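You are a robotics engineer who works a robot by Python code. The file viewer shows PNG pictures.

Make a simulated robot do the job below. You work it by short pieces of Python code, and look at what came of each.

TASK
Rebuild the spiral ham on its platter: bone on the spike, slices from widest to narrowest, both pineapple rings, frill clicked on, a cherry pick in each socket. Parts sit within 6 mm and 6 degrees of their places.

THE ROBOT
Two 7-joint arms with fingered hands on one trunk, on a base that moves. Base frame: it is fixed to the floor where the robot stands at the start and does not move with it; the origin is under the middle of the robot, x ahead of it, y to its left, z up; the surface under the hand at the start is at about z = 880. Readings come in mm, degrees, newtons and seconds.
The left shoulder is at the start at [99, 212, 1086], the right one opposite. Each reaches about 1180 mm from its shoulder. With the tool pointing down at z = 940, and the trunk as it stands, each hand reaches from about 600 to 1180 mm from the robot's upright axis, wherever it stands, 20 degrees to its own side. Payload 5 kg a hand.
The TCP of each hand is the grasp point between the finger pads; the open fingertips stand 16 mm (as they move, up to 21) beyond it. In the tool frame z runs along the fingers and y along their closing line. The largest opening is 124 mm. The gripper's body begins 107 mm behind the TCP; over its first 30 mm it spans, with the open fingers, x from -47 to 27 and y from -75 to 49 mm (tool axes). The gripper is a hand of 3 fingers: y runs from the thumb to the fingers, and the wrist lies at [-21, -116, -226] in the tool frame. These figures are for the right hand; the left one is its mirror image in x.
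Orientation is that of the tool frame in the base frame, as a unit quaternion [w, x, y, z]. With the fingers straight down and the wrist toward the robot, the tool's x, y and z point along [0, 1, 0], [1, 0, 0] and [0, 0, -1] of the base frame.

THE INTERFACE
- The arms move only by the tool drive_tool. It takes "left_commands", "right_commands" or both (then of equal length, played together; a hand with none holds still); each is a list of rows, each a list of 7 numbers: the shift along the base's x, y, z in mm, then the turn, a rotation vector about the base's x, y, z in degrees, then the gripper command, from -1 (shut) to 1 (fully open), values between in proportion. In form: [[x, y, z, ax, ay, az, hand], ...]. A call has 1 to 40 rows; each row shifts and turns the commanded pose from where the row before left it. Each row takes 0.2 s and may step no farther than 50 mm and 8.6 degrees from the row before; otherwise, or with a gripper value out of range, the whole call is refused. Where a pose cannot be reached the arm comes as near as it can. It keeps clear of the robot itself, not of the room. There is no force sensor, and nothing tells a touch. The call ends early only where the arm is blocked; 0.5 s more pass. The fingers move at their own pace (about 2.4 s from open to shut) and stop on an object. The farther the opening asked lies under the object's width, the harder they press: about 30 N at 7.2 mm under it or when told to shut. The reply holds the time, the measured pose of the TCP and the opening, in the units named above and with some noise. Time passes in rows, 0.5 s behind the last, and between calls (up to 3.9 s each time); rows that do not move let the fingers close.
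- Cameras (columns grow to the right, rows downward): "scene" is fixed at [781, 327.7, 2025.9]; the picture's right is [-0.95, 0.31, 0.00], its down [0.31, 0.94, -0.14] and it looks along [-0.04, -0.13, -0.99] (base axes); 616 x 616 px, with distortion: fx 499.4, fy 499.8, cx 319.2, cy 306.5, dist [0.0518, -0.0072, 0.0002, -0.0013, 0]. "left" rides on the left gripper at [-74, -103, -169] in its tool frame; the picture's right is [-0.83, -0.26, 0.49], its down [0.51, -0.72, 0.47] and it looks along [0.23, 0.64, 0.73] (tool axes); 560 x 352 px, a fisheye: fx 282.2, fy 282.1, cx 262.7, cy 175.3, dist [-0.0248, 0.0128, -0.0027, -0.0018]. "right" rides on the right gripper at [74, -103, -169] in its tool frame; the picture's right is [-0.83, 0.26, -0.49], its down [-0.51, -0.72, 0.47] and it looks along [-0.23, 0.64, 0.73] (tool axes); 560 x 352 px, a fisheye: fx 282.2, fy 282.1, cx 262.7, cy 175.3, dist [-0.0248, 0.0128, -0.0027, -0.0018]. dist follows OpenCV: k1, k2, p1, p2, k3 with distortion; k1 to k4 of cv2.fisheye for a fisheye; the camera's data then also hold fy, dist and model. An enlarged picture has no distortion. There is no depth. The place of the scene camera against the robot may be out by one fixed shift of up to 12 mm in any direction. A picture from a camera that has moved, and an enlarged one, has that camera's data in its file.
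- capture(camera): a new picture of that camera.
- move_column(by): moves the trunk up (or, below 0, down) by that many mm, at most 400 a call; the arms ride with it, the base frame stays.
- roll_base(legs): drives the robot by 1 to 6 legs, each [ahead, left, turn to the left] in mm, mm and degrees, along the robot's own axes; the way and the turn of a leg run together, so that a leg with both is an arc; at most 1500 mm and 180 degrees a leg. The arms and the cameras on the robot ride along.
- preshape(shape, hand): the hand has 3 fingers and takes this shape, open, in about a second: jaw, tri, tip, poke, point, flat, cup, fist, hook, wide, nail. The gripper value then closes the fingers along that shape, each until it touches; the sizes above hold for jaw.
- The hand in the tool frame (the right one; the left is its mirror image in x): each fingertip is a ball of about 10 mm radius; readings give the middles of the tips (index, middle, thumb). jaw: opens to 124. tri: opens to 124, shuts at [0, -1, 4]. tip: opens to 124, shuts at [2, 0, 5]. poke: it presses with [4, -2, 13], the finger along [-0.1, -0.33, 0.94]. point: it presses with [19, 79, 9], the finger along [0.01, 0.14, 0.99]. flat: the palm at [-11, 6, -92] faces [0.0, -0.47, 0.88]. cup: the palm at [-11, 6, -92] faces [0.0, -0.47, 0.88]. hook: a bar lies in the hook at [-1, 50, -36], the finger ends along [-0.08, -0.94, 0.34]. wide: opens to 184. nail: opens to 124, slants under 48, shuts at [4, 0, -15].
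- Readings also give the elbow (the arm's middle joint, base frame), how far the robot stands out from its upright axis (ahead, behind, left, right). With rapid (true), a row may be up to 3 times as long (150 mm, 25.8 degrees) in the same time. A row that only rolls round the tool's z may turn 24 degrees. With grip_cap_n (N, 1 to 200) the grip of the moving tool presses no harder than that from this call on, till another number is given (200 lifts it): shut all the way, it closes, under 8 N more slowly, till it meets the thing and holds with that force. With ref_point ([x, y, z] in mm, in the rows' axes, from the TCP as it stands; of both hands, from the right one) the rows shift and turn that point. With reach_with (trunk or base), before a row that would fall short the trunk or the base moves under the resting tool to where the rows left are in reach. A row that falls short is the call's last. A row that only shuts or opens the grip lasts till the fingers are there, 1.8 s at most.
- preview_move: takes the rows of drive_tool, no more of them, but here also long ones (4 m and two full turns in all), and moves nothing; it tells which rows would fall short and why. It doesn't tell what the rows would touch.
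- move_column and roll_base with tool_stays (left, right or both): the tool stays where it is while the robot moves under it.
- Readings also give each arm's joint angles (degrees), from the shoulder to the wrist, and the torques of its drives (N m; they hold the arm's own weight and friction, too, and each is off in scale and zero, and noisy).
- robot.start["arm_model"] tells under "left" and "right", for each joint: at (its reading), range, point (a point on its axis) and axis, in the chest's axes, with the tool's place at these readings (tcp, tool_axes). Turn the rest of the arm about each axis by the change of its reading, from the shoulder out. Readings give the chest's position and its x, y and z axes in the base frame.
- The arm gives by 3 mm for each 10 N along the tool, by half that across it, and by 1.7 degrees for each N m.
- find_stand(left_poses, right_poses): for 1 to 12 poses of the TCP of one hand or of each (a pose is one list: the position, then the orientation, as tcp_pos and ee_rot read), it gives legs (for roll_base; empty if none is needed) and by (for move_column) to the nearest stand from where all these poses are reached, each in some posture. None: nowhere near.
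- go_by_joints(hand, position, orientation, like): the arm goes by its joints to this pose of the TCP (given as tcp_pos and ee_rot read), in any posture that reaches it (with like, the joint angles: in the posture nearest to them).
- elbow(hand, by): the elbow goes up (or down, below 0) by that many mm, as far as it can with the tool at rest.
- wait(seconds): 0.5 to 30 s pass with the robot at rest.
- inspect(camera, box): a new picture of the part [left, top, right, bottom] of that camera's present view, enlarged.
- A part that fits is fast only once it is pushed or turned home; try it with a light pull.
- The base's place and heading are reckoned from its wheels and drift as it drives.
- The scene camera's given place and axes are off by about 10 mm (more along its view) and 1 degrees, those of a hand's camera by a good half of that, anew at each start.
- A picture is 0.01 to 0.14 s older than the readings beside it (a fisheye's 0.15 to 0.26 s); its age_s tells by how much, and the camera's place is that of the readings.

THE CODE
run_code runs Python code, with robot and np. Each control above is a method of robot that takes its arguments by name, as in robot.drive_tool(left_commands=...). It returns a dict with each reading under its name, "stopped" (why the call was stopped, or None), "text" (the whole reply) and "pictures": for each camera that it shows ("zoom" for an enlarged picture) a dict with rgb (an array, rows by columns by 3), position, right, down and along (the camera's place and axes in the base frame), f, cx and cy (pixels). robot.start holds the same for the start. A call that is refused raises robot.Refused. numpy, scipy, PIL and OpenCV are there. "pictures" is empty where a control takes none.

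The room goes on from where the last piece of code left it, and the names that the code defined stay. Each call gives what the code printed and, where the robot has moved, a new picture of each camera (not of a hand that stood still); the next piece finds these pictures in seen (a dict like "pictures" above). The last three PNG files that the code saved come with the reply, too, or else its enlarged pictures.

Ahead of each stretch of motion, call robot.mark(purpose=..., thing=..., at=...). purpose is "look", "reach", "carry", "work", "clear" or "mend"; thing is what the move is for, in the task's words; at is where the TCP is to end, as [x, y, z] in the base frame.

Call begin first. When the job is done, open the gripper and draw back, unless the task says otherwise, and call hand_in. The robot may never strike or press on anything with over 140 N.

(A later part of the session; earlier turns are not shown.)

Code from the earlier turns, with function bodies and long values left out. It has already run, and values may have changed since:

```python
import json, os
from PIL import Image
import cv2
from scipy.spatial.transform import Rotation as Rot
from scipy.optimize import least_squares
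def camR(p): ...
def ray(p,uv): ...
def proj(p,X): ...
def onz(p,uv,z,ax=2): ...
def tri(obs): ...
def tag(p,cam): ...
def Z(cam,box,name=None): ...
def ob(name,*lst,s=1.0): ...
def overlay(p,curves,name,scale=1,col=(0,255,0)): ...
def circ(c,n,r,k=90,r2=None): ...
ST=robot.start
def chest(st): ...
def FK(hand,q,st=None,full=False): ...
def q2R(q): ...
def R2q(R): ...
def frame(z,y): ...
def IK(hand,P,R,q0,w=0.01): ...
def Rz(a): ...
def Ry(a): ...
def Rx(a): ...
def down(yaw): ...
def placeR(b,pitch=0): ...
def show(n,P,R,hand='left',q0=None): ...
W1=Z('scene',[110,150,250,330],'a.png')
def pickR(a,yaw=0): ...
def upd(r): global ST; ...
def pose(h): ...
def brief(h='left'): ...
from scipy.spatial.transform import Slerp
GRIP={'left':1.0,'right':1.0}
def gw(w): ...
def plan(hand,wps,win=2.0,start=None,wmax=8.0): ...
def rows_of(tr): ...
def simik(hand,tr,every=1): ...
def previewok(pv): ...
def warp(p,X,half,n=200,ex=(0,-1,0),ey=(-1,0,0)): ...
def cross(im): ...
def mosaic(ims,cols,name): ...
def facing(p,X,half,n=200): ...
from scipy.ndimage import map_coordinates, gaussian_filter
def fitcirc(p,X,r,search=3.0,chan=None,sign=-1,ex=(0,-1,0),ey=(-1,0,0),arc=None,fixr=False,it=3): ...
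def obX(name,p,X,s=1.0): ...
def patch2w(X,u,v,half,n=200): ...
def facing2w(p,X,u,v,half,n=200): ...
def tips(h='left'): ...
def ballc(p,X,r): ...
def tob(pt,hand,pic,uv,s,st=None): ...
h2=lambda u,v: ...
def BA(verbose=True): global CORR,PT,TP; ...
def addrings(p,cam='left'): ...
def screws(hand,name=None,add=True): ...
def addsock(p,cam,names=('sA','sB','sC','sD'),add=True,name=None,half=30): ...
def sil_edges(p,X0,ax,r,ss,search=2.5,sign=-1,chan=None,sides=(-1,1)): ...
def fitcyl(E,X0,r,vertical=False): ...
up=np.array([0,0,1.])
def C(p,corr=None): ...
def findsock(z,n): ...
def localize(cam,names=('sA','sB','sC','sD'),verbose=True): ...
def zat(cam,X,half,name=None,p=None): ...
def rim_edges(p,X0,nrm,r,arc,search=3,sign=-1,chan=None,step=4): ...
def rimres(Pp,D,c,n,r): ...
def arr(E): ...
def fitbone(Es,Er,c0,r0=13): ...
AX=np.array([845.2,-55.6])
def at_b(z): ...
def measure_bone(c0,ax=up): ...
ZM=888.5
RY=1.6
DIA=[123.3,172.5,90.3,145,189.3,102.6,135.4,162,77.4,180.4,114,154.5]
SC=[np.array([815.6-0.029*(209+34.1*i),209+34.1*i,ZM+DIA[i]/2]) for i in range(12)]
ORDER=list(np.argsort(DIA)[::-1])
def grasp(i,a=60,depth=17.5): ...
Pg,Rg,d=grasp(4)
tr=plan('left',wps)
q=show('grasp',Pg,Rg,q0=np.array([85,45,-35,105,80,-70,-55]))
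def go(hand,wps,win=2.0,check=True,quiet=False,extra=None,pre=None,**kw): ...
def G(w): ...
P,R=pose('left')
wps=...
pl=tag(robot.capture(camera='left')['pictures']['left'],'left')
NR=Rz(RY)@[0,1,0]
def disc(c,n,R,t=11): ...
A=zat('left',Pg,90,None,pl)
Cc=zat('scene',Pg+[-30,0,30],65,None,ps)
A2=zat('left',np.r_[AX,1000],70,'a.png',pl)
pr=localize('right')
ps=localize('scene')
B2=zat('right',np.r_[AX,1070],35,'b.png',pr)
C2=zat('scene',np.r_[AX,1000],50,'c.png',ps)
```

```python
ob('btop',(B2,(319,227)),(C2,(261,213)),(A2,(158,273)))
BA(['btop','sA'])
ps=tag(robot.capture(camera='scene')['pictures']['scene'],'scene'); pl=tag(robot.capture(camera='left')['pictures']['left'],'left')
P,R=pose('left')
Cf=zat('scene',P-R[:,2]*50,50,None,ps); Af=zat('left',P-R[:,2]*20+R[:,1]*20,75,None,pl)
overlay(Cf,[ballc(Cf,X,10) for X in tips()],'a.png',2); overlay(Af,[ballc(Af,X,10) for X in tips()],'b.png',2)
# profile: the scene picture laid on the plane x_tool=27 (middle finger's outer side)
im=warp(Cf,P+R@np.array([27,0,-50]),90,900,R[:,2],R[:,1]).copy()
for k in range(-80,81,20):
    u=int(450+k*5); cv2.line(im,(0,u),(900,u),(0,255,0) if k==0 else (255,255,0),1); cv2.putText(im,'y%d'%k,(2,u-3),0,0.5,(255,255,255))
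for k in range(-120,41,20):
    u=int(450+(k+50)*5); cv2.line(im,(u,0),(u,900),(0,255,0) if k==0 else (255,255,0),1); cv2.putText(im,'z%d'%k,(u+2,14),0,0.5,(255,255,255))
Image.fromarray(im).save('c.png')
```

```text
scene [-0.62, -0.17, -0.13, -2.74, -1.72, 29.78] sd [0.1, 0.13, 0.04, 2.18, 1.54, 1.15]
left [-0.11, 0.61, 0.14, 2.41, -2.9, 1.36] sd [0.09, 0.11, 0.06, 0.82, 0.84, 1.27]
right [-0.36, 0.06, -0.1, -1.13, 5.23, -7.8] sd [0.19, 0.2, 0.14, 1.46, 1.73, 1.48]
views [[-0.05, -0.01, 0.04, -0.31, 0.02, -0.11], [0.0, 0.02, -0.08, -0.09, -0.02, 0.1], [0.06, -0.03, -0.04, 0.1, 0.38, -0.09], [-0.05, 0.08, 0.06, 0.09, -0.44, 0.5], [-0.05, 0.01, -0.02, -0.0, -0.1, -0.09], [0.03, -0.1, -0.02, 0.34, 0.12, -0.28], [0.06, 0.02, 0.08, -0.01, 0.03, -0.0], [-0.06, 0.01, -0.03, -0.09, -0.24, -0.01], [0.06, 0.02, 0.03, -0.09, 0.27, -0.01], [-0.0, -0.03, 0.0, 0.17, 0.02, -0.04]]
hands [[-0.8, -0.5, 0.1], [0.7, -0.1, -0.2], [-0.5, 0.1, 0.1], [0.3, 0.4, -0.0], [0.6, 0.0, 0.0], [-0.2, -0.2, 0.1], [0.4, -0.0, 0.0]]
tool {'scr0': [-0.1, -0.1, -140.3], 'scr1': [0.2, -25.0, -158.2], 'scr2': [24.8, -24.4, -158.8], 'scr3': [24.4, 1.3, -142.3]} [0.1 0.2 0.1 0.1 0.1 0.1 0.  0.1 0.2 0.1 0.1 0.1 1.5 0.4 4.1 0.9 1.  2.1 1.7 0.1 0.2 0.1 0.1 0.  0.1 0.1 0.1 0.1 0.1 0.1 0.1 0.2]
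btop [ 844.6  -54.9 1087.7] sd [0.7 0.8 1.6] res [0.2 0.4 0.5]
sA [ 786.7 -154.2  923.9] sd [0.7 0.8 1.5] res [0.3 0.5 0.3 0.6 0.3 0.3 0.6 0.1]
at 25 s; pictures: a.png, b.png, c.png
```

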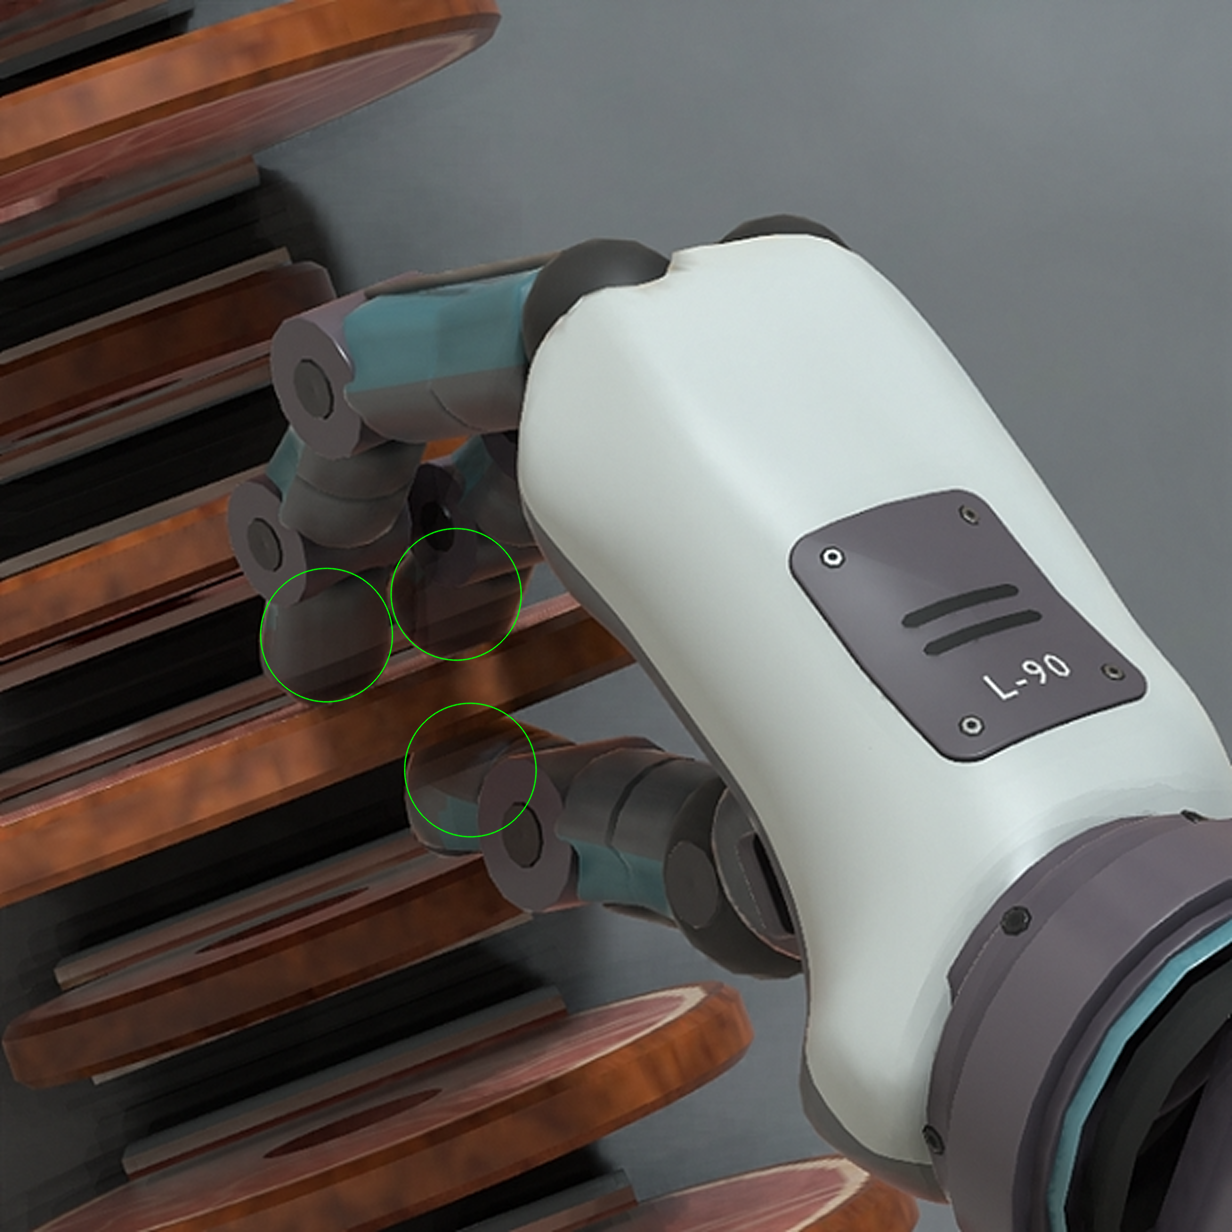

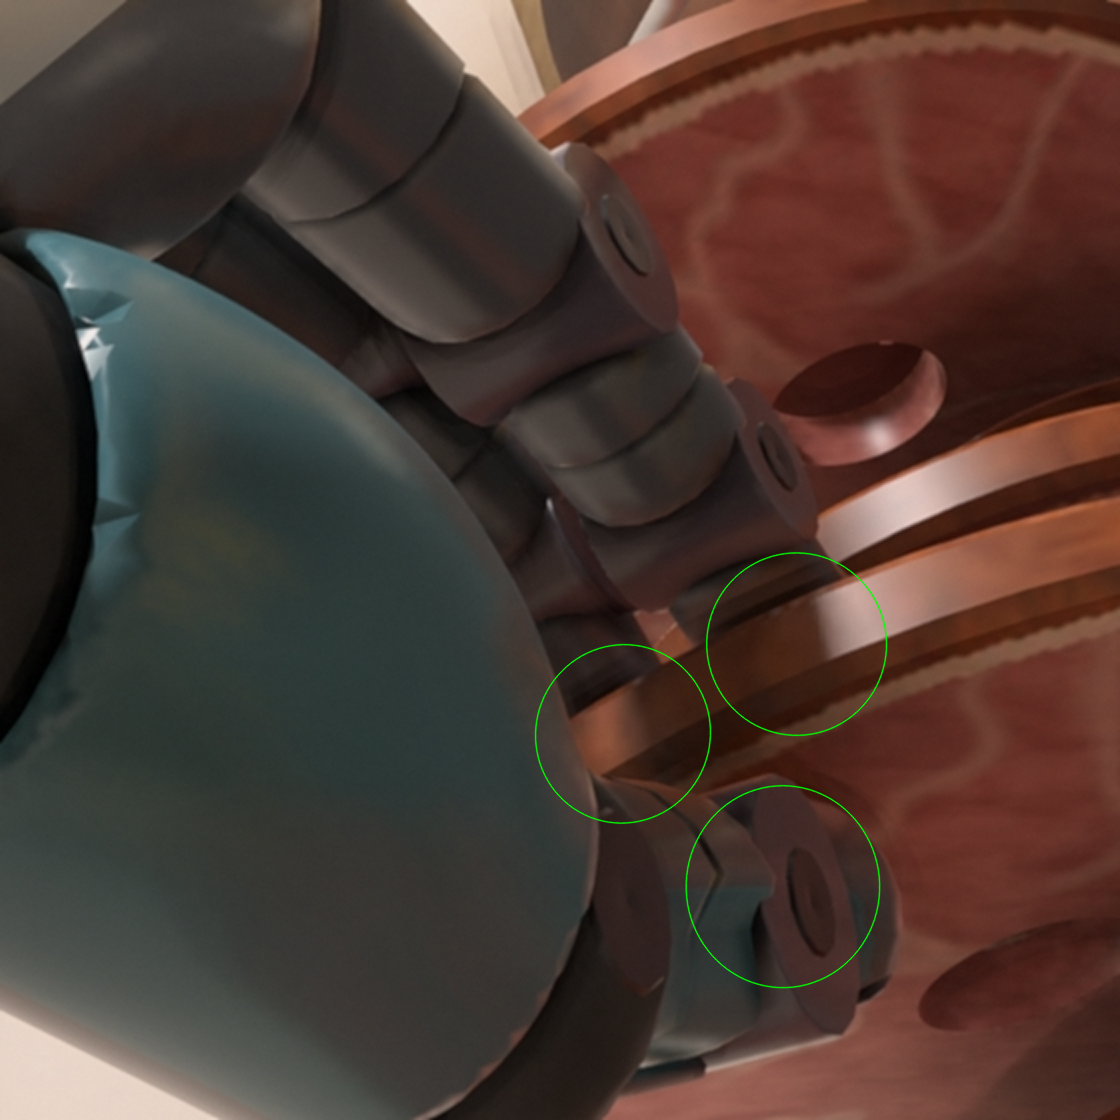

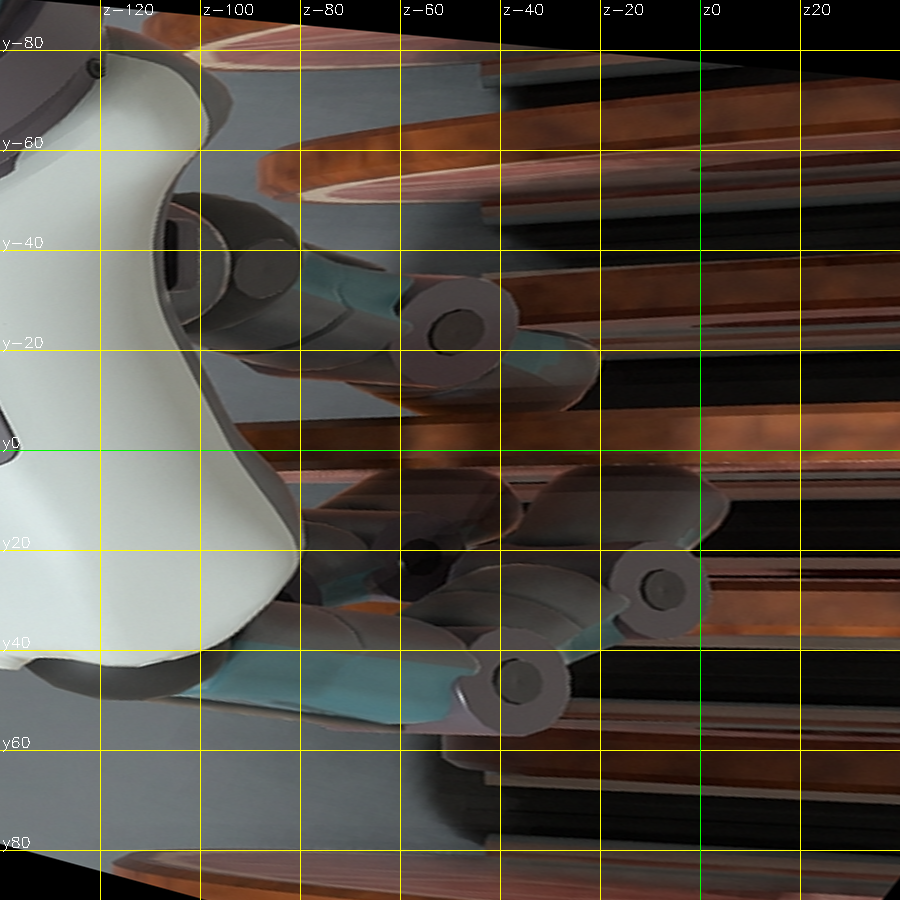

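```python
ZP=PT['sA'][2]-21.7; AX=PT['btop'][:2].copy(); ZB=PT['btop'][2]; TH=11.0
print('platter',ZP,AX,'sockets mid',np.mean([PT[n] for n in('sA','sB','sC','sD')],0))
print('wall',onz(C(W1),[(120,0),(380,616)],ZM-4))
INRACK=set(range(12))-{4}; STACK=[]
def sd_cyl(X,c,n,r,h):
    d=X-c; a=d@n; rad=np.linalg.norm(d-np.outer(a,n),axis=1); q=np.c_[rad-r,np.abs(a)-h/2]
    return np.linalg.norm(np.maximum(q,0),axis=1)+np.minimum(q.max(1),0)
def sd_cap(X,a,b,r):
    a=np.array(a,float);b=np.array(b,float);t=np.clip((X-a)@(b-a)/((b-a)@(b-a)),0,1); return np.linalg.norm(X-a-np.outer(t,b-a),axis=1)-r
def vcyl(X,xy,z0,z1,r): return sd_cyl(X,np.r_[xy[:2],(z0+z1)/2],up,r,z1-z0)
GONE=set()
def obstacles(X,skip=()):
    D={}
    for i in INRACK: D['slice%d'%i]=sd_cyl(X,SC[i],NR,DIA[i]/2,TH)
    D['slots']=np.min([sd_cap(X,[c[0]-38,c[1]+s*8,ZM+30],[c[0]+38,c[1]+s*8,ZM+30],5) for c in SC for s in(-1,1)],axis=0)
    for nm,y,x0 in(('handleA',168.5,761),('handleB',623,748)):
        D[nm]=np.min([sd_cap(X,[x0,y,ZM],[x0,y,ZM+104],4),sd_cap(X,[x0+100,y+3,ZM],[x0+100,y+3,ZM+104],4),sd_cap(X,[x0,y,ZM+104],[x0+100,y+3,ZM+104],4)],axis=0)
    D['bone']=np.minimum(vcyl(X,AX,ZP,ZB-23,13),vcyl(X,AX,ZP,ZB,10.5)); D['platter']=vcyl(X,AX,870,ZP,130); D['table']=X[:,2]-ZM
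    if STACK: D['stack']=np.min([vcyl(X,AX,z0,z1,r) for z0,z1,r in STACK],axis=0)
    D['sockets']=np.min([vcyl(X,PT[n],ZP,PT[n][2],7) for n in('sA','sB','sC','sD')],axis=0)
    for i in range(4):
        if 'ch%d'%i not in GONE: D['ch%d'%i]=vcyl(X,PT['ch%d'%i],ZM,PT['ch%d'%i][2]+10,10)
    if 'frill' not in GONE: D['frill']=vcyl(X,PT['frill'],ZM,PT['frill'][2]+2,23)
    D['pin']=vcyl(X,PT['boneT'],ZM,ZM+65,4)
    D['wall']=((1012-X[:,0])-0.105*(X[:,1]+55))*0.995
    for k in skip: D.pop(k,None)
    return D
def handspheres(w,hand='left'):
    yt=w/2+10; k=min(1,(w-6)/118)
    S=[]
    for x in(-9,15): S+=[(x,yt,5,10),(x,yt+16-10*k,-8-6*k,11.5),(x,yt+34-28*k,-37-8*k,12.5),(x,42+18*k,-60-5*k,13),(x,37,-85,16)]
    S+=[(0,-yt,4,11),(0,-yt-10+12*k,-22,13),(0,-36-22*k,-55,18),(-5,-45,-85,28),(10,10,-115,38),(10,-35,-135,42),(20,-75,-170,50),(21,-116,-226,65),(-74,-103,-169,28)]
    S=np.array(S,float)
    if hand=='right': S[:,0]*=-1
    return S
def clear(hand,tr,held=None,skip=(),hskip=(),arm=True,top=4,wfix=None):
    """least clearances along the rows; held: points in the tool frame"""
    best={}; q=np.array(ST[hand+'_joint angles']); oth='right' if hand=='left' else 'left'
    Po,Ro=pose(oth); So=handspheres(ST[oth+'_gripper_width'],oth); Xo=Po+So[:,:3]@Ro.T; qm=0; qs=[]
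    for i in range(len(tr)-1):
        sl=Slerp([0,1],Rot.from_matrix(np.array([tr[i][1],tr[i+1][1]])))
        for t in(0.33,0.67,1):
            P=tr[i][0]*(1-t)+tr[i+1][0]*t;R=sl(t).as_matrix(); w=wfix or max(6,(tr[i+1][2]+1)*62)
            S=handspheres(w,hand); X=P+S[:,:3]@R.T; r=S[:,3]
            if arm and t==1:
                q,e=IK(hand,P,R,q); qm=max(qm,e); qs.append(q); pts=FK(hand,q,full=True)[2]; X=np.vstack([X,np.linspace(pts[5],pts[3],7),np.linspace(pts[3],pts[1],4)[1:3]]); r=np.r_[r,[65]*9]
            D={k:(v-r) for k,v in obstacles(X,skip).items()}
            D['table']=np.where(X[:,0]>380-r,D['table'],999)
            D['other hand']=(np.linalg.norm(X[:,None]-Xo[None],axis=2)-So[:,3]).min(1)-r
            if held is not None:
                H=P+held@R.T; D.update({'held-'+k:v for k,v in obstacles(H,hskip).items()}); D['held-other hand']=(np.linalg.norm(H[:,None]-Xo[None],axis=2)-So[:,3]).min(1)
            for k,v in D.items():
                if k not in best or v.min()<best[k][0]: best[k]=(v.min(),i+1,int(v.argmin()))
    b=sorted(best.items(),key=lambda kv:kv[1][0])[:top]
    print(len(tr)-1,'rows; clear:',[(k,round(float(v[0]),1),'row',v[1],'pt',v[2]) for k,v in b],'ikerr',round(qm,1),('j6min %.0f'%np.min(np.array(qs)[:,5])) if qs else '')
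    return b[0][1][0]
def discpts(c,R): return np.vstack([circ(c+[0,s*TH/2,0],[0,1,0],R*f,40) for s in(-1,1) for f in(1,.75,.5)])
def rmix(Ra,Rb,t): return Slerp([0,1],Rot.from_matrix(np.array([Ra,Rb])))(t).as_matrix()
P,R=pose('left'); ct=R.T@(SC[4]-P); print('centre in tool',ct)
Rp=placeR(0,0)
def atc(c,R): return np.array(c,float)-R@ct
c=SC[4]
wps=[(atc(c+[0,0,50],R),R,-1,22),(atc(c+[0,0,165],R),R,-1,40),(atc([820,170,1165],rmix(R,Rp,.55)),rmix(R,Rp,.55),-1,45),(atc([*(AX+[-3,25]),1130],Rp),Rp,-1,40),(atc([*AX,1112],Rp),Rp,-1,15)]
tr=plan('left',wps); clear('left',tr,discpts(ct,DIA[4]/2),hskip=('slots','table'),top=6); simik('left',tr,4)
```

```text
platter 902.2075627311095 [844.6 -54.9] sockets mid [844. -55. 924.]
wall [[1038.8 -332.   884.5]
 [ 990.6  131.1  884.5]]
centre in tool [ 2.  -1.9 76.4]
23 rows; clear: [('slice3', 13.9, 'row', 1, 'pt', 0), ('held-slice3', 21.5, 'row', 7, 'pt', 146), ('held-slice5', 22.7, 'row', 1, 'pt', 26), ('held-slice1', 26.5, 'row', 13, 'pt', 144), ('held-bone', 36.1, 'row', 21, 'pt', 238), ('slice1', 47.1, 'row', 1, 'pt', 2)] ikerr 0.0 j6min -99
0 [ 765.8  342.1 1048.4] -1.0 [ 75.2  55.5 -24.7 101.   90.1 -77.8 -68.8] 0.0 elb [ 304.   598.8 1049.3]
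4 [ 765.8  342.1 1124.4] -1.0 [ 83.3  54.4 -24.9  99.5  91.7 -83.9 -65.5] 0.0 elb [ 331.9  593.2 1078.9]
8 [ 762.7  299.3 1209.4] -1.0 [ 95.8  49.9 -30.1 101.6  87.1 -92.3 -66.1] 0.0 elb [ 384.1  567.8 1124.5]
12 [ 755.3  197.8 1199.9] -1.0 [101.4  43.7 -42.3 113.1  71.7 -96.2 -75.5] 0.0 elb [ 429.9  526.  1138.4]
16 [ 756.8   86.8 1171. ] -1.0 [105.8  35.  -58.7 119.5  52.5 -98.9 -86.2] 0.0 elb [ 479.   462.4 1148.1]
20 [ 765.1  -25.8 1127.6] -1.0 [109.2  25.2 -76.6 118.3  33.7 -98.6 -97.3] 0.0 elb [ 518.5  385.4 1155.2]
23 [ 768.1  -52.8 1110.1] -1.0 [108.6  22.2 -78.9 116.1  31.1 -98.3 -97. ] 0.0 elb [ 525.9  361.6 1148.3]
at 25 s; pictures: none, as the robot has not moved
```

```python
wps=[(atc(c+[0,0,50],R),R,-1,22),(atc(c+[0,0,170],R),R,-1,40),(atc([820,170,1172],rmix(R,Rp,.55)),rmix(R,Rp,.55),-1,42),(atc([*(AX+[-3,20]),1145],Rp),Rp,-1,38),(atc([*AX,1125],Rp),Rp,-1,15)]
robot.mark(purpose='carry',thing='widest slice',at=atc([*AX,950],Rp).tolist())
go('left',wps)
print(ST['left_fingertips'],ST['left_joint torques'])
pl=tag(robot.capture(camera='left')['pictures']['left'],'left'); pr=localize('right'); ps=localize('scene')
P,R=pose('left'); c=P+R@ct
A=zat('left',c,90,None,pl);B=zat('right',c,110,None,pr);Cc=zat('scene',c,65,None,ps)
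for p,nm in((A,'a.png'),(B,'b.png'),(Cc,'c.png')): overlay(p,disc(c,-R[:,1],DIA[4]/2)+[circ(PT['btop'],up,10)],nm,2)
```

```text
23 rows
t 30.3 stopped None left [ 768.   -52.2 1122.4] z [1.0, -0.003, -0.009] y [-0.009, -0.007, -1.0] w 4.6
  q [109.1, 22.4, -77.3, 116.4, 32.5, -99.0, -97.8] elbow [526.2, 364.8, 1153.7] chest [58.7, -0.9, 1230.1] base [1.5, 0.2, -0.1]
[[-8.3, 11.9, 4.8], [16.4, 11.2, 4.3], [-0.4, -14.1, 2.8]] [45.12, -0.86, 20.27, 1.69, -2.16, 0.17, -0.3]
right tied to ['sA'] [0.08, -0.07, 0.05, 0.34, 0.4, -0.0] res 0.03
scene tied to ['sC', 'sD'] [0.0, 0.0, -0.0, -0.01, -0.0, 0.04] res 0.02
at 30 s; pictures: scene, left, a.png, b.png, c.png
```

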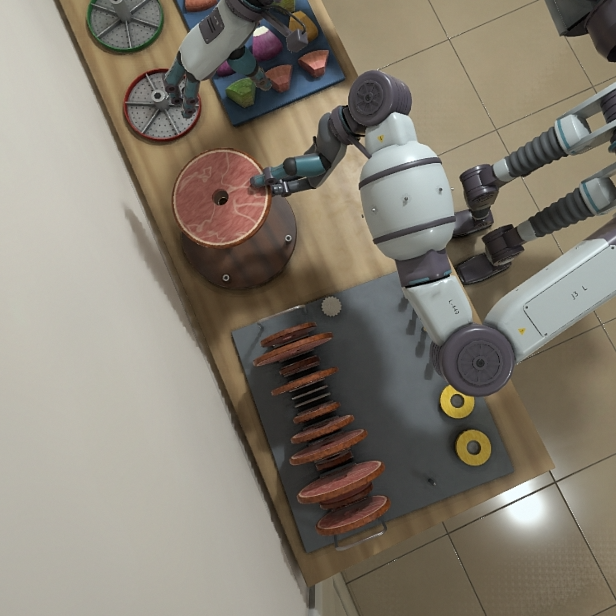

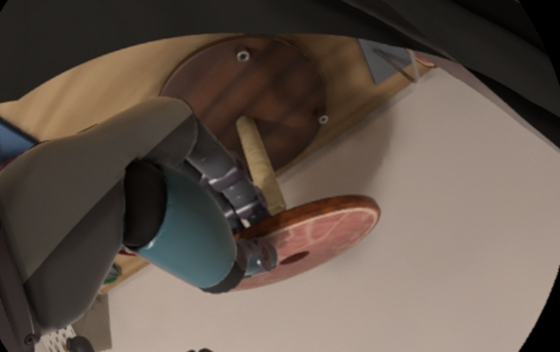

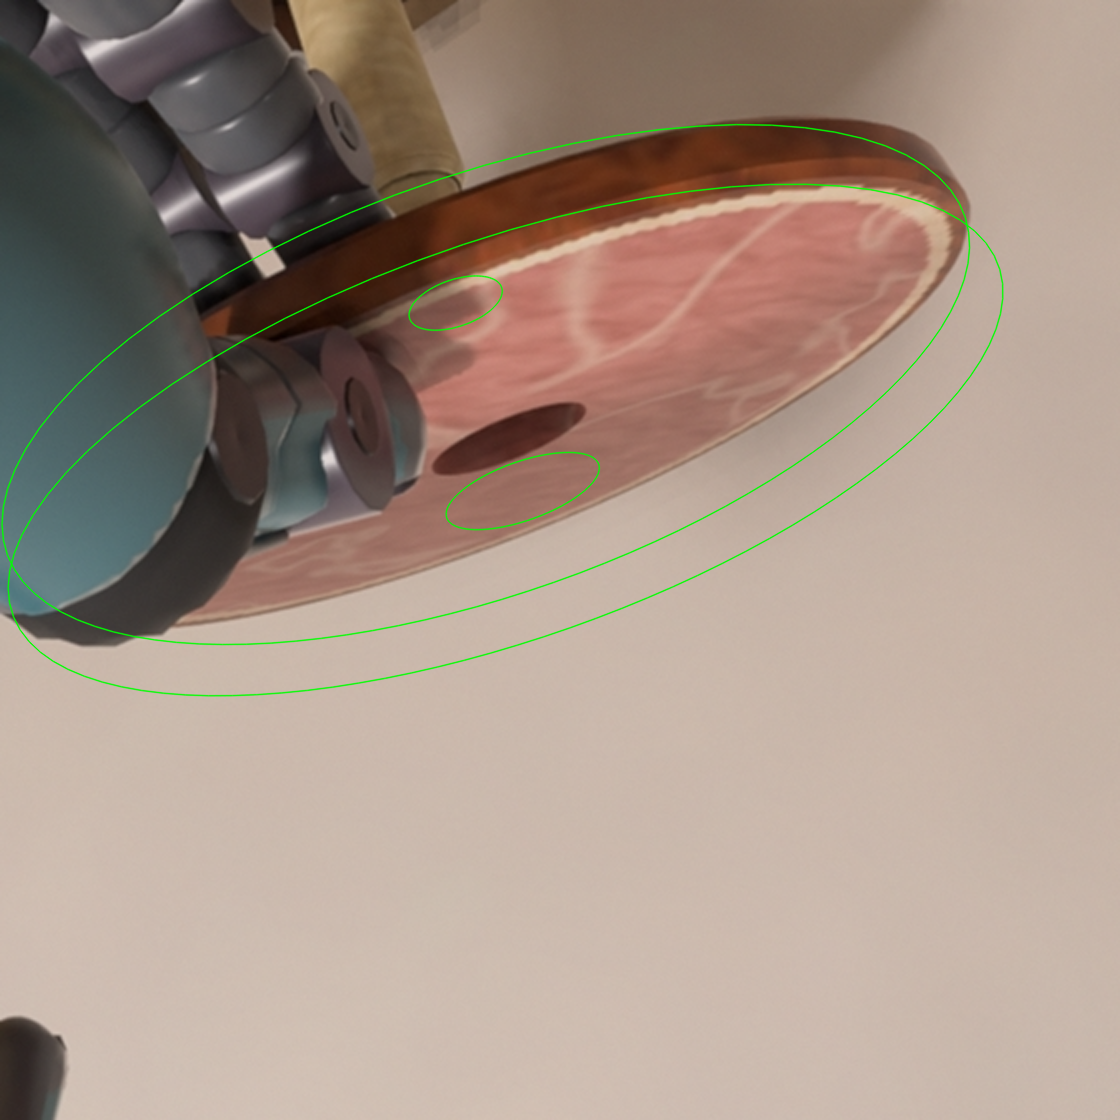

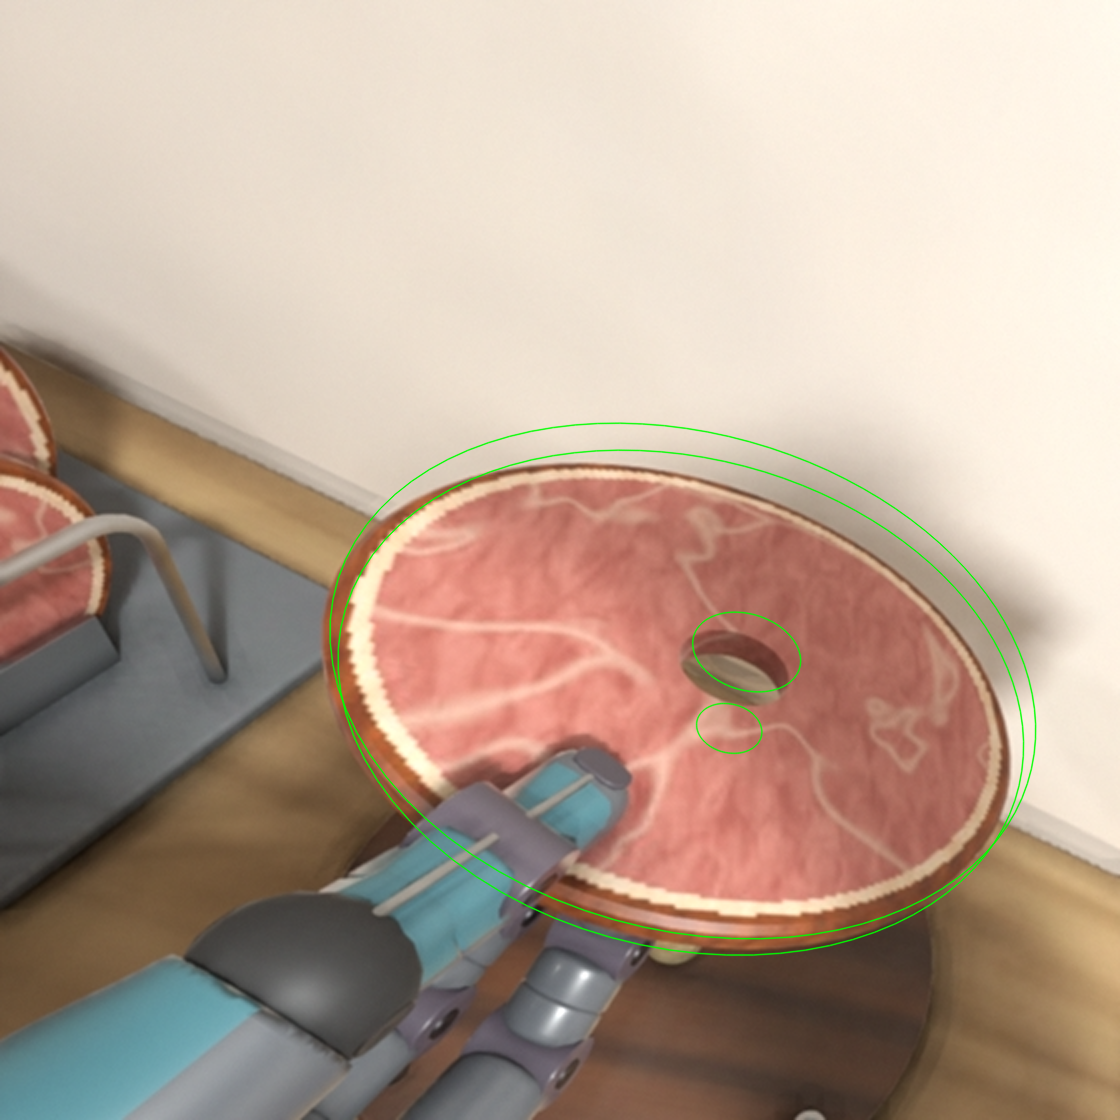

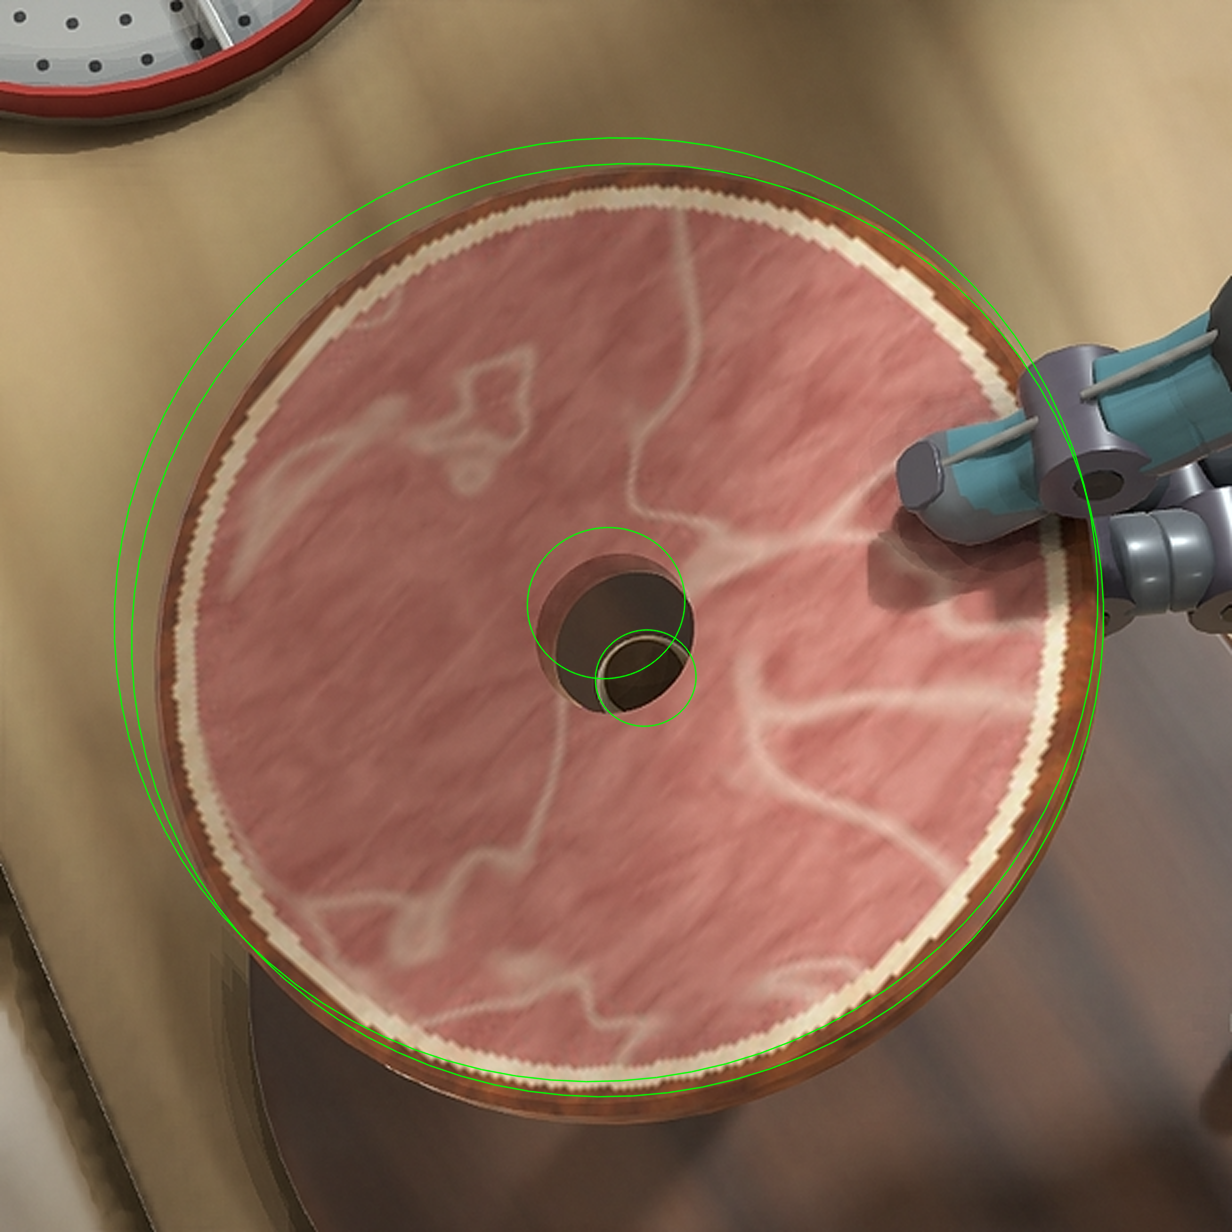

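```python
def ring_pts(p,X0,nrm,r,search,mode,step=4):
    q=C(p); im=p['rgb'].astype(float); nrm=np.array(nrm,float)/np.linalg.norm(nrm); a=np.cross(nrm,[0,1,0.]); a/=np.linalg.norm(a); b=np.cross(nrm,a)
    g=gaussian_filter(im[...,1] if mode=='ridge' else im[...,0],0.8); out=[]; N=121; rr=r+np.linspace(-search,search,N); px=(N-1)/(2*search)
    for t in np.radians(np.arange(0,360,step)):
        uv=proj(q,X0+np.outer(rr,np.cos(t)*a+np.sin(t)*b))
        if uv.min()<1 or uv.max()>g.shape[0]-2: continue
        v=map_coordinates(g,[uv[:,1],uv[:,0]],order=1)
        if mode=='ridge': s=gaussian_filter(v,1.0*px,mode='nearest')-gaussian_filter(v,3*px,mode='nearest')
        else: s=np.abs(gaussian_filter(np.gradient(v),0.3*px))*px
        j=s.argmax()
        if 2<j<N-3 and s[j]>(8 if mode=='ridge' else 5): out.append((q['position'],ray(q,uv[j]),0,uv[j],s[j]))
    return out
def fitslice(pics,c,n,R,hole=True,searches=(14,8,4,3)):
    """c: centre of the top face"""
    x=np.r_[c,np.degrees(n[:2]/n[2]),R-6.5,15.8]
    for k,sr in enumerate(searches):
        n=np.r_[np.radians(x[3:5]),1];n/=np.linalg.norm(n)
        E=sum([ring_pts(p,x[:3],n,x[5],sr,'ridge') for p in pics],[]); Pf,Df,_=arr(E)
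        H=sum([ring_pts(p,x[:3],n,x[6],1.6,'edge',6) for p in pics],[]) if hole and k>=len(searches)-2 else []
        if H: Ph,Dh,_=arr(H)
        def f(y):
            n=np.r_[np.radians(y[3:5]),1];n/=np.linalg.norm(n)
            r=list(rimres(Pf,Df,y[:3],n,y[5]))+[(y[5]-(R-6.5))*0.3,(y[6]-15.8)*0.3]
            if H: r+=list(1.5*rimres(Ph,Dh,y[:3],n,y[6]))
            return np.array(r)
        s=least_squares(f,x,loss='cauchy',f_scale=max(0.3,sr/8)); x=s.x
    n=np.r_[np.radians(x[3:5]),1];n/=np.linalg.norm(n)
    print('slice top centre',x[:3],'tilt',x[3:5],'fat r %.1f hole r %.2f'%(x[5],x[6]),'n',len(E),len(H),'med %.2f'%np.median(np.abs(s.fun)),'inl %.2f'%np.mean(np.abs(s.fun)<0.6))
    return x[:3],n,x[5],x[6]
n0=Ry(8)@up; c0=P+Ry(8)@R@(ct+[0,-5.5,0])
c1,n1,rf,rh=fitslice([B,Cc,A],c0,n0,DIA[4]/2)
for p,nm in((A,'a.png'),(B,'b.png'),(Cc,'c.png')): overlay(p,[circ(c1,n1,rf),circ(c1,n1,rh),circ(c1-n1*TH,n1,rh),circ(PT['btop'],up,10)],nm,1)
print('in tool',R.T@(c1-n1*TH/2-P),R.T@n1)
```

```text
slice top centre [ 845.2  -52.5 1118.5] tilt [ 9.  -0.1] fat r 87.4 hole r 15.76 n 207 152 med 0.26 inl 0.87
in tool [-0.   8.7 76.5] [ 0.  -1.   0.1]
at 30 s; pictures: a.png, b.png, c.png
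```

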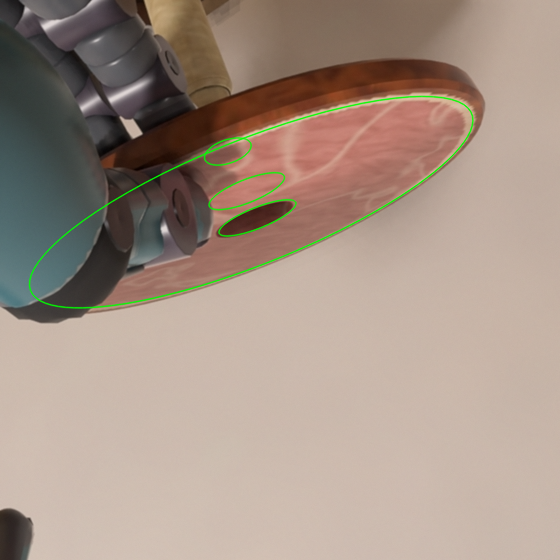

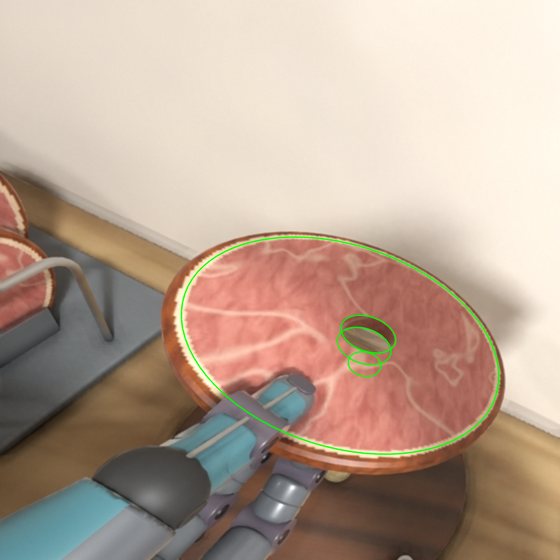

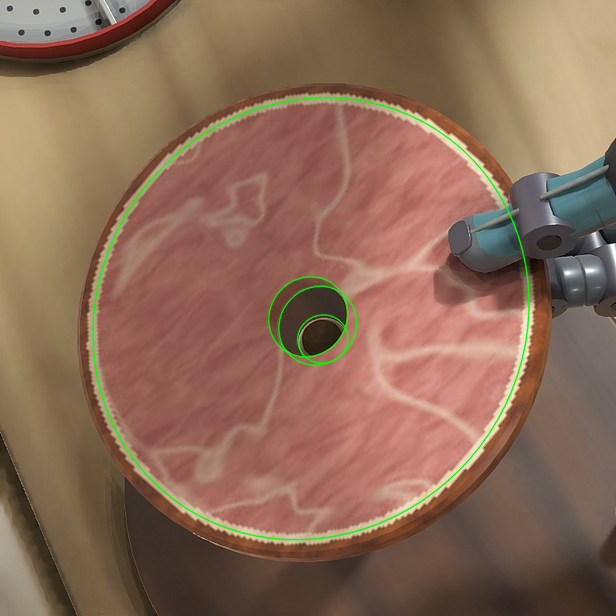

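```python
def fcircles(w):
    S=handspheres(w)[:5]; return [(s[1]-S[0,1],s[2]-S[0,2],r) for s,r in zip(S,(10,10.5,11.5,12,14))]
def minz(rho,phi,w,m=3.5):
    surf=[(130,ZP),(1e4,ZM-4)]+[(r,z1) for z0,z1,r in STACK]; ph=np.radians(phi); z=0
    for dy,dz,r in fcircles(w):
        u=dz*np.cos(ph)-dy*np.sin(ph); v=-dz*np.sin(ph)-dy*np.cos(ph); rc=rho-u
        for Rs,zt in surf:
            if rc<=Rs: z=max(z,zt+r+m-v)
            elif rc-Rs<r+m: z=max(z,zt+np.sqrt((r+m)**2-(rc-Rs)**2)-v)
    return z
def thread_wps(c1,n1,Rad,b=0,tilt_in=4,tilt_end=14):
    P,R=pose('left'); cm=c1-n1*TH/2; ct=R.T@(cm-P); nt=R.T@n1
    fw=Rz(b)@[1,0,0]; tilt=np.degrees(np.arctan2(n1@fw,n1[2])); axp=Rz(b)@[0,1,0]
    def RR(t): return Rot.from_rotvec(axp*np.radians(t-tilt)).as_matrix()@R
    def at(z,Rr): return np.r_[AX,z]-Rr@ct
    R1=RR(tilt_in); R2=RR(tilt_end); phi=np.degrees(-np.arcsin(R2[2,2]))
    ball=at(0,R2)+R2@[3,12,5]; rho=-(ball[:2]-AX)@fw[:2]; zend=minz(rho,phi,5)-ball[2]
    ztop=STACK[-1][1] if STACK else ZP
    zend=max(zend,ztop+Rad*np.sin(np.radians(tilt_end))+TH/2+4)
    wps=[(at(ZB+TH/2+6,R1),R1,-1,8),(at(max(ZB-36,zend+4),R1),R1,-1,14),(at(zend,R2),R2,-1,26)]
    return wps,dict(phi=phi,rho=rho,zend=zend,far=zend-Rad*np.sin(np.radians(tilt_end))-TH/2-ztop,ct=ct)
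wps,info=thread_wps(c1,n1,DIA[4]/2); print(info)
tr=plan('left',wps); clear('left',tr,top=5)
go('left',wps)
def look_slice(i,guess_tool,droop,save=True):
    pl=tag(robot.capture(camera='left')['pictures']['left'],'left'); pr=localize('right',verbose=False); ps=localize('scene',verbose=False)
    P,R=pose('left'); n0=R@Rx(-droop)@[0,-1,0]; c0=P+R@guess_tool+n0*TH/2; Rad=DIA[i]/2
    A=zat('left',c0,90,None,pl);B=zat('right',c0,int(np.clip(Rad*400/np.linalg.norm(c0-pr['position']),45,120)),None,pr);Cc=zat('scene',c0,max(50,int(Rad*0.68)),None,ps)
    c1,n1,rf,rh=fitslice([B,Cc,A],c0,n0,Rad)
    nt=R.T@n1; print('in tool',R.T@(c1-n1*TH/2-P),'droop %.1f roll %.1f'%(np.degrees(np.arctan2(nt[2],-nt[1])),np.degrees(np.arctan2(nt[0],-nt[1]))),'off axis',(c1-n1*TH/2)[:2]-AX)
    for p,nm in((A,'a_.png'),(B,'b_.png'),(Cc,'c_.png')): overlay(p,[circ(c1,n1,rf),circ(c1,n1,rh),circ(PT['btop'],up,10)],nm,1)
    mosaic([cv2.resize(np.array(Image.open(n)),(560,560)) for n in('a_.png','b_.png','c_.png')],3,'m.png')
    for n in('a_.png','b_.png','c_.png'): os.remove(n)
    return c1,n1
c2,n2=look_slice(4,info['ct'],8.5)
```

```text
{'phi': np.float64(5.539486494592584), 'rho': np.float64(71.46256697913509), 'zend': np.float64(943.624449545917), 'far': np.float64(13.018979396298846), 'ct': array([-0. ,  8.7, 76.5])}
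12 rows; clear: [('platter', 1.7, 'row', 12, 'pt', 2), ('table', 15.4, 'row', 12, 'pt', 2), ('sockets', 31.4, 'row', 11, 'pt', 2), ('bone', 46.0, 'row', 12, 'pt', 10), ('ch3', 50.5, 'row', 12, 'pt', 25)] ikerr 0.0 j6min -99
12 rows
t 33.1 stopped None left [768.5 -55.2 960.7] z [0.996, -0.002, -0.09] y [-0.09, -0.01, -0.996] w 4.5
  q [99.4, 22.9, -85.0, 112.5, 24.9, -91.1, -94.0] elbow [505.7, 367.1, 1076.9] chest [58.8, -0.8, 1231.2] base [1.5, 0.2, -0.1]
slice top centre [845.9 -56.3 949.3] tilt [14.4  0.3] fat r 87.2 hole r 15.70 n 205 125 med 0.19 inl 0.88
in tool [ 0.8  9.9 77.3] droop 9.0 roll 0.3 off axis [ 0.1 -1.4]
at 33 s; pictures: scene, left, m.png
```

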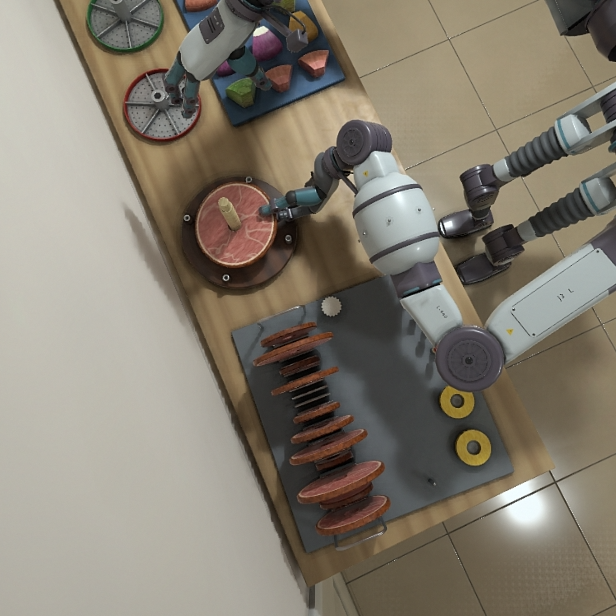

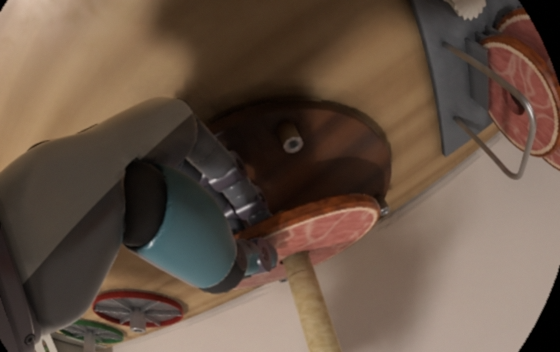

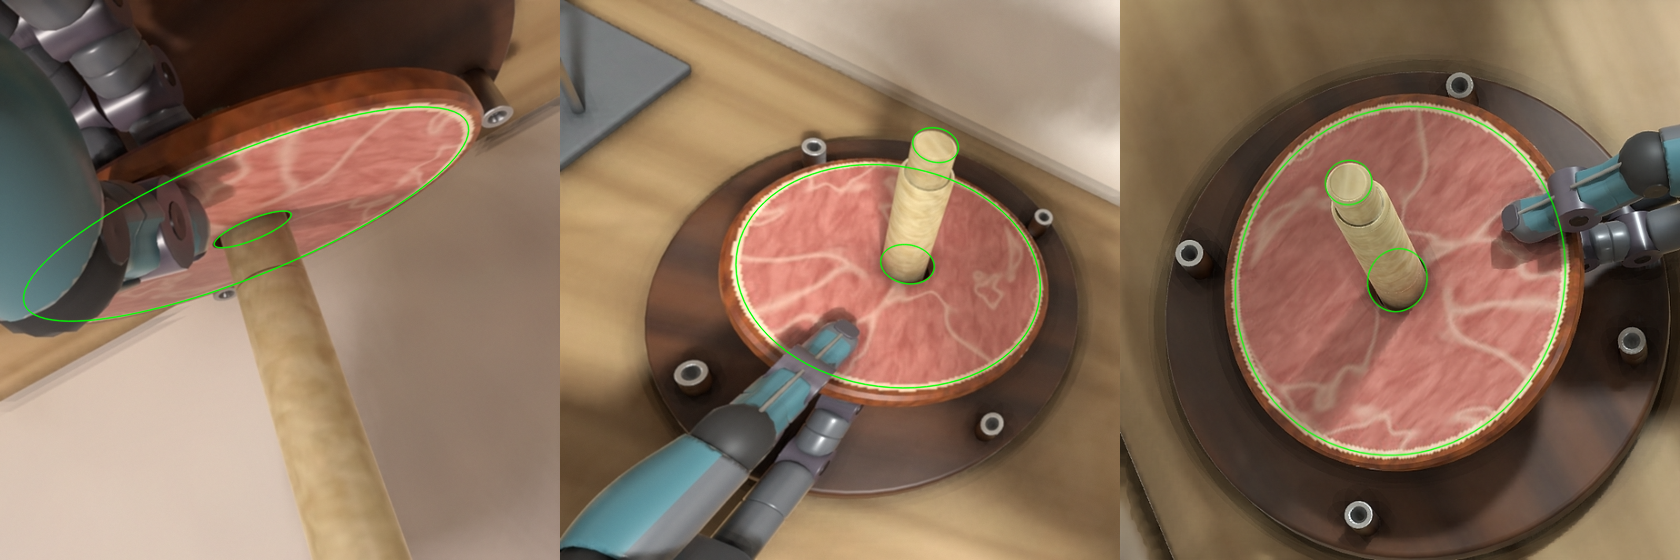

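```python
def plan(hand,wps,win=2.0,start=None,wmax=8.0):
    P,R=start or pose(hand); g=GRIP[hand]
    T=[0];Ps=[P];Rs=[R];Gs=[g]
    for w in wps:
        p=Ps[-1] if w[0] is None else np.array(w[0],float); r=Rs[-1] if w[1] is None else w[1]; gg=Gs[-1] if w[2] is None else w[2]
        d=max(np.linalg.norm(p-Ps[-1])/w[3],np.degrees(Rot.from_matrix(r@Rs[-1].T).magnitude())/wmax,w[4] if len(w)>4 else 1e-3)
        T.append(T[-1]+d);Ps.append(p);Rs.append(r);Gs.append(gg)
    T=np.array(T);Ps=np.array(Ps); n=int(np.ceil(T[-1]+win-1e-6)); T=T*(n-win)/T[-1]
    sl=Slerp(T,Rot.from_matrix(np.array(Rs))); out=[(P,R,g)]
    for k in range(1,n+1):
        ts=np.clip(k-np.linspace(0,win,21),0,T[-1])
        p=np.array([np.interp(ts,T,Ps[:,i]).mean() for i in range(3)]); r=sl(ts).mean().as_matrix()
        j=int(np.clip(np.searchsorted(T,k-win/2-0.25),1,len(T)-1))
        out.append((p,r,float(Gs[j])))
    return out
def release_wps(Rad,rho0,phi0,b=0,w=16,phi1=35,lat=None,out=28):
    fw=Rz(b)@[1,0,0]; sd=Rz(b)@[0,1,0]; W=[]; lat=0 if lat is None else lat
    def wp(rho,phi,v):
        R=placeR(b,phi); z=minz(rho,phi,w); ball=np.r_[AX,z]-fw*rho+sd*lat
        return (ball-R@[0,w/2+10,5],R,gw(w),v)
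    r1=Rad-4
    for t in(0.33,0.67,1): W.append(wp(rho0+(r1-rho0)*t,phi0+(phi1-phi0)*t,9))
    W+=[wp(r1+10,phi1,7),wp(r1+out,phi1,12)]
    return W
P,R=pose('left'); ball=P+R@[0,12,5]; print(ball,AX)
wps=release_wps(DIA[4]/2,AX[0]-ball[0],5.2)
for w_ in wps: print(w_[0],w_[0]+w_[1]@[0,18,5])
tr=plan('left',wps); clear('left',tr,top=5); print(np.array(rows_of(tr)))
robot.mark(purpose='clear',thing='widest slice',at=wps[-1][0].tolist())
go('left',wps)
def look_stack(i,save='m.png'):
    pr=localize('right',verbose=False); ps=localize('scene',verbose=False); Rad=DIA[i]/2
    z0=STACK[-1][1] if STACK else ZP; c0=np.r_[AX,z0+TH]
    B=zat('right',c0,80,None,pr);Cc=zat('scene',c0,62,None,ps)
    c1,n1,rf,rh=fitslice([B,Cc],c0,up,Rad,hole=False,searches=(5,4,3))
    for p,nm in((B,'b_.png'),(Cc,'c_.png')): overlay(p,[circ(c1,n1,rf),circ(PT['btop'],up,10)],nm,1)
    mosaic([cv2.resize(np.array(Image.open(n)),(616,616)) for n in('b_.png','c_.png')],2,save)
    for n in('b_.png','c_.png'): os.remove(n)
    print('top z %.1f (expected %.1f), off axis'%(c1[2],z0+TH),c1[:2]-AX)
    return c1,n1
c3,n3=look_stack(4)
```

```text
[772.4 -55.3 948.3] [844.6 -54.9]
[766.1 -54.9 955.4] [766.3 -54.9 936.7]
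[763.1 -54.9 944.6] [760.  -54.9 926.1]
[760.1 -54.9 938.5] [753.9 -54.9 920.9]
[750.1 -54.9 938.5] [743.9 -54.9 920.9]
[732.1 -54.9 935.7] [725.9 -54.9 918.1]
9 rows; clear: [('platter', 0.0, 'row', 1, 'pt', 2), ('table', 13.4, 'row', 9, 'pt', 1), ('sockets', 29.7, 'row', 3, 'pt', 1), ('bone', 46.0, 'row', 3, 'pt', 10), ('ch3', 52.3, 'row', 1, 'pt', 25)] ikerr 0.0 j6min -99
[[-0.5  0.1 -1.1  0.1  2.   0.  -0.7]
 [-1.4  0.2 -3.6  0.3  5.6  0.  -0.7]
 [-2.1  0.1 -6.4  0.2  7.6  0.  -0.7]
 [-2.3  0.  -6.5  0.   7.6 -0.  -0.7]
 [-3.6  0.  -3.7  0.   5.3 -0.  -0.7]
 [-6.2  0.  -1.2 -0.   1.7  0.  -0.7]
 [-9.2  0.  -1.   0.   0.   0.  -0.7]
 [-8.1  0.  -1.2  0.   0.   0.  -0.7]
 [-3.   0.  -0.5  0.   0.   0.  -0.7]]
9 rows
t 35.4 stopped None left [732.  -53.1 936.2] z [0.818, -0.002, -0.575] y [-0.575, 0.004, -0.818] w 17.2
  q [100.2, 20.9, -76.1, 105.7, 57.2, -97.9, -102.0] elbow [512.9, 349.8, 1083.0] chest [58.4, -0.7, 1230.9] base [1.5, 0.2, -0.1]
slice top centre [842.4 -56.4 913.4] tilt [0.1 0. ] fat r 87.0 hole r 15.80 n 169 0 med 0.13 inl 0.98
top z 913.4 (expected 913.2), off axis [-2.2 -1.5]
at 35 s; pictures: scene, left, m.png
```

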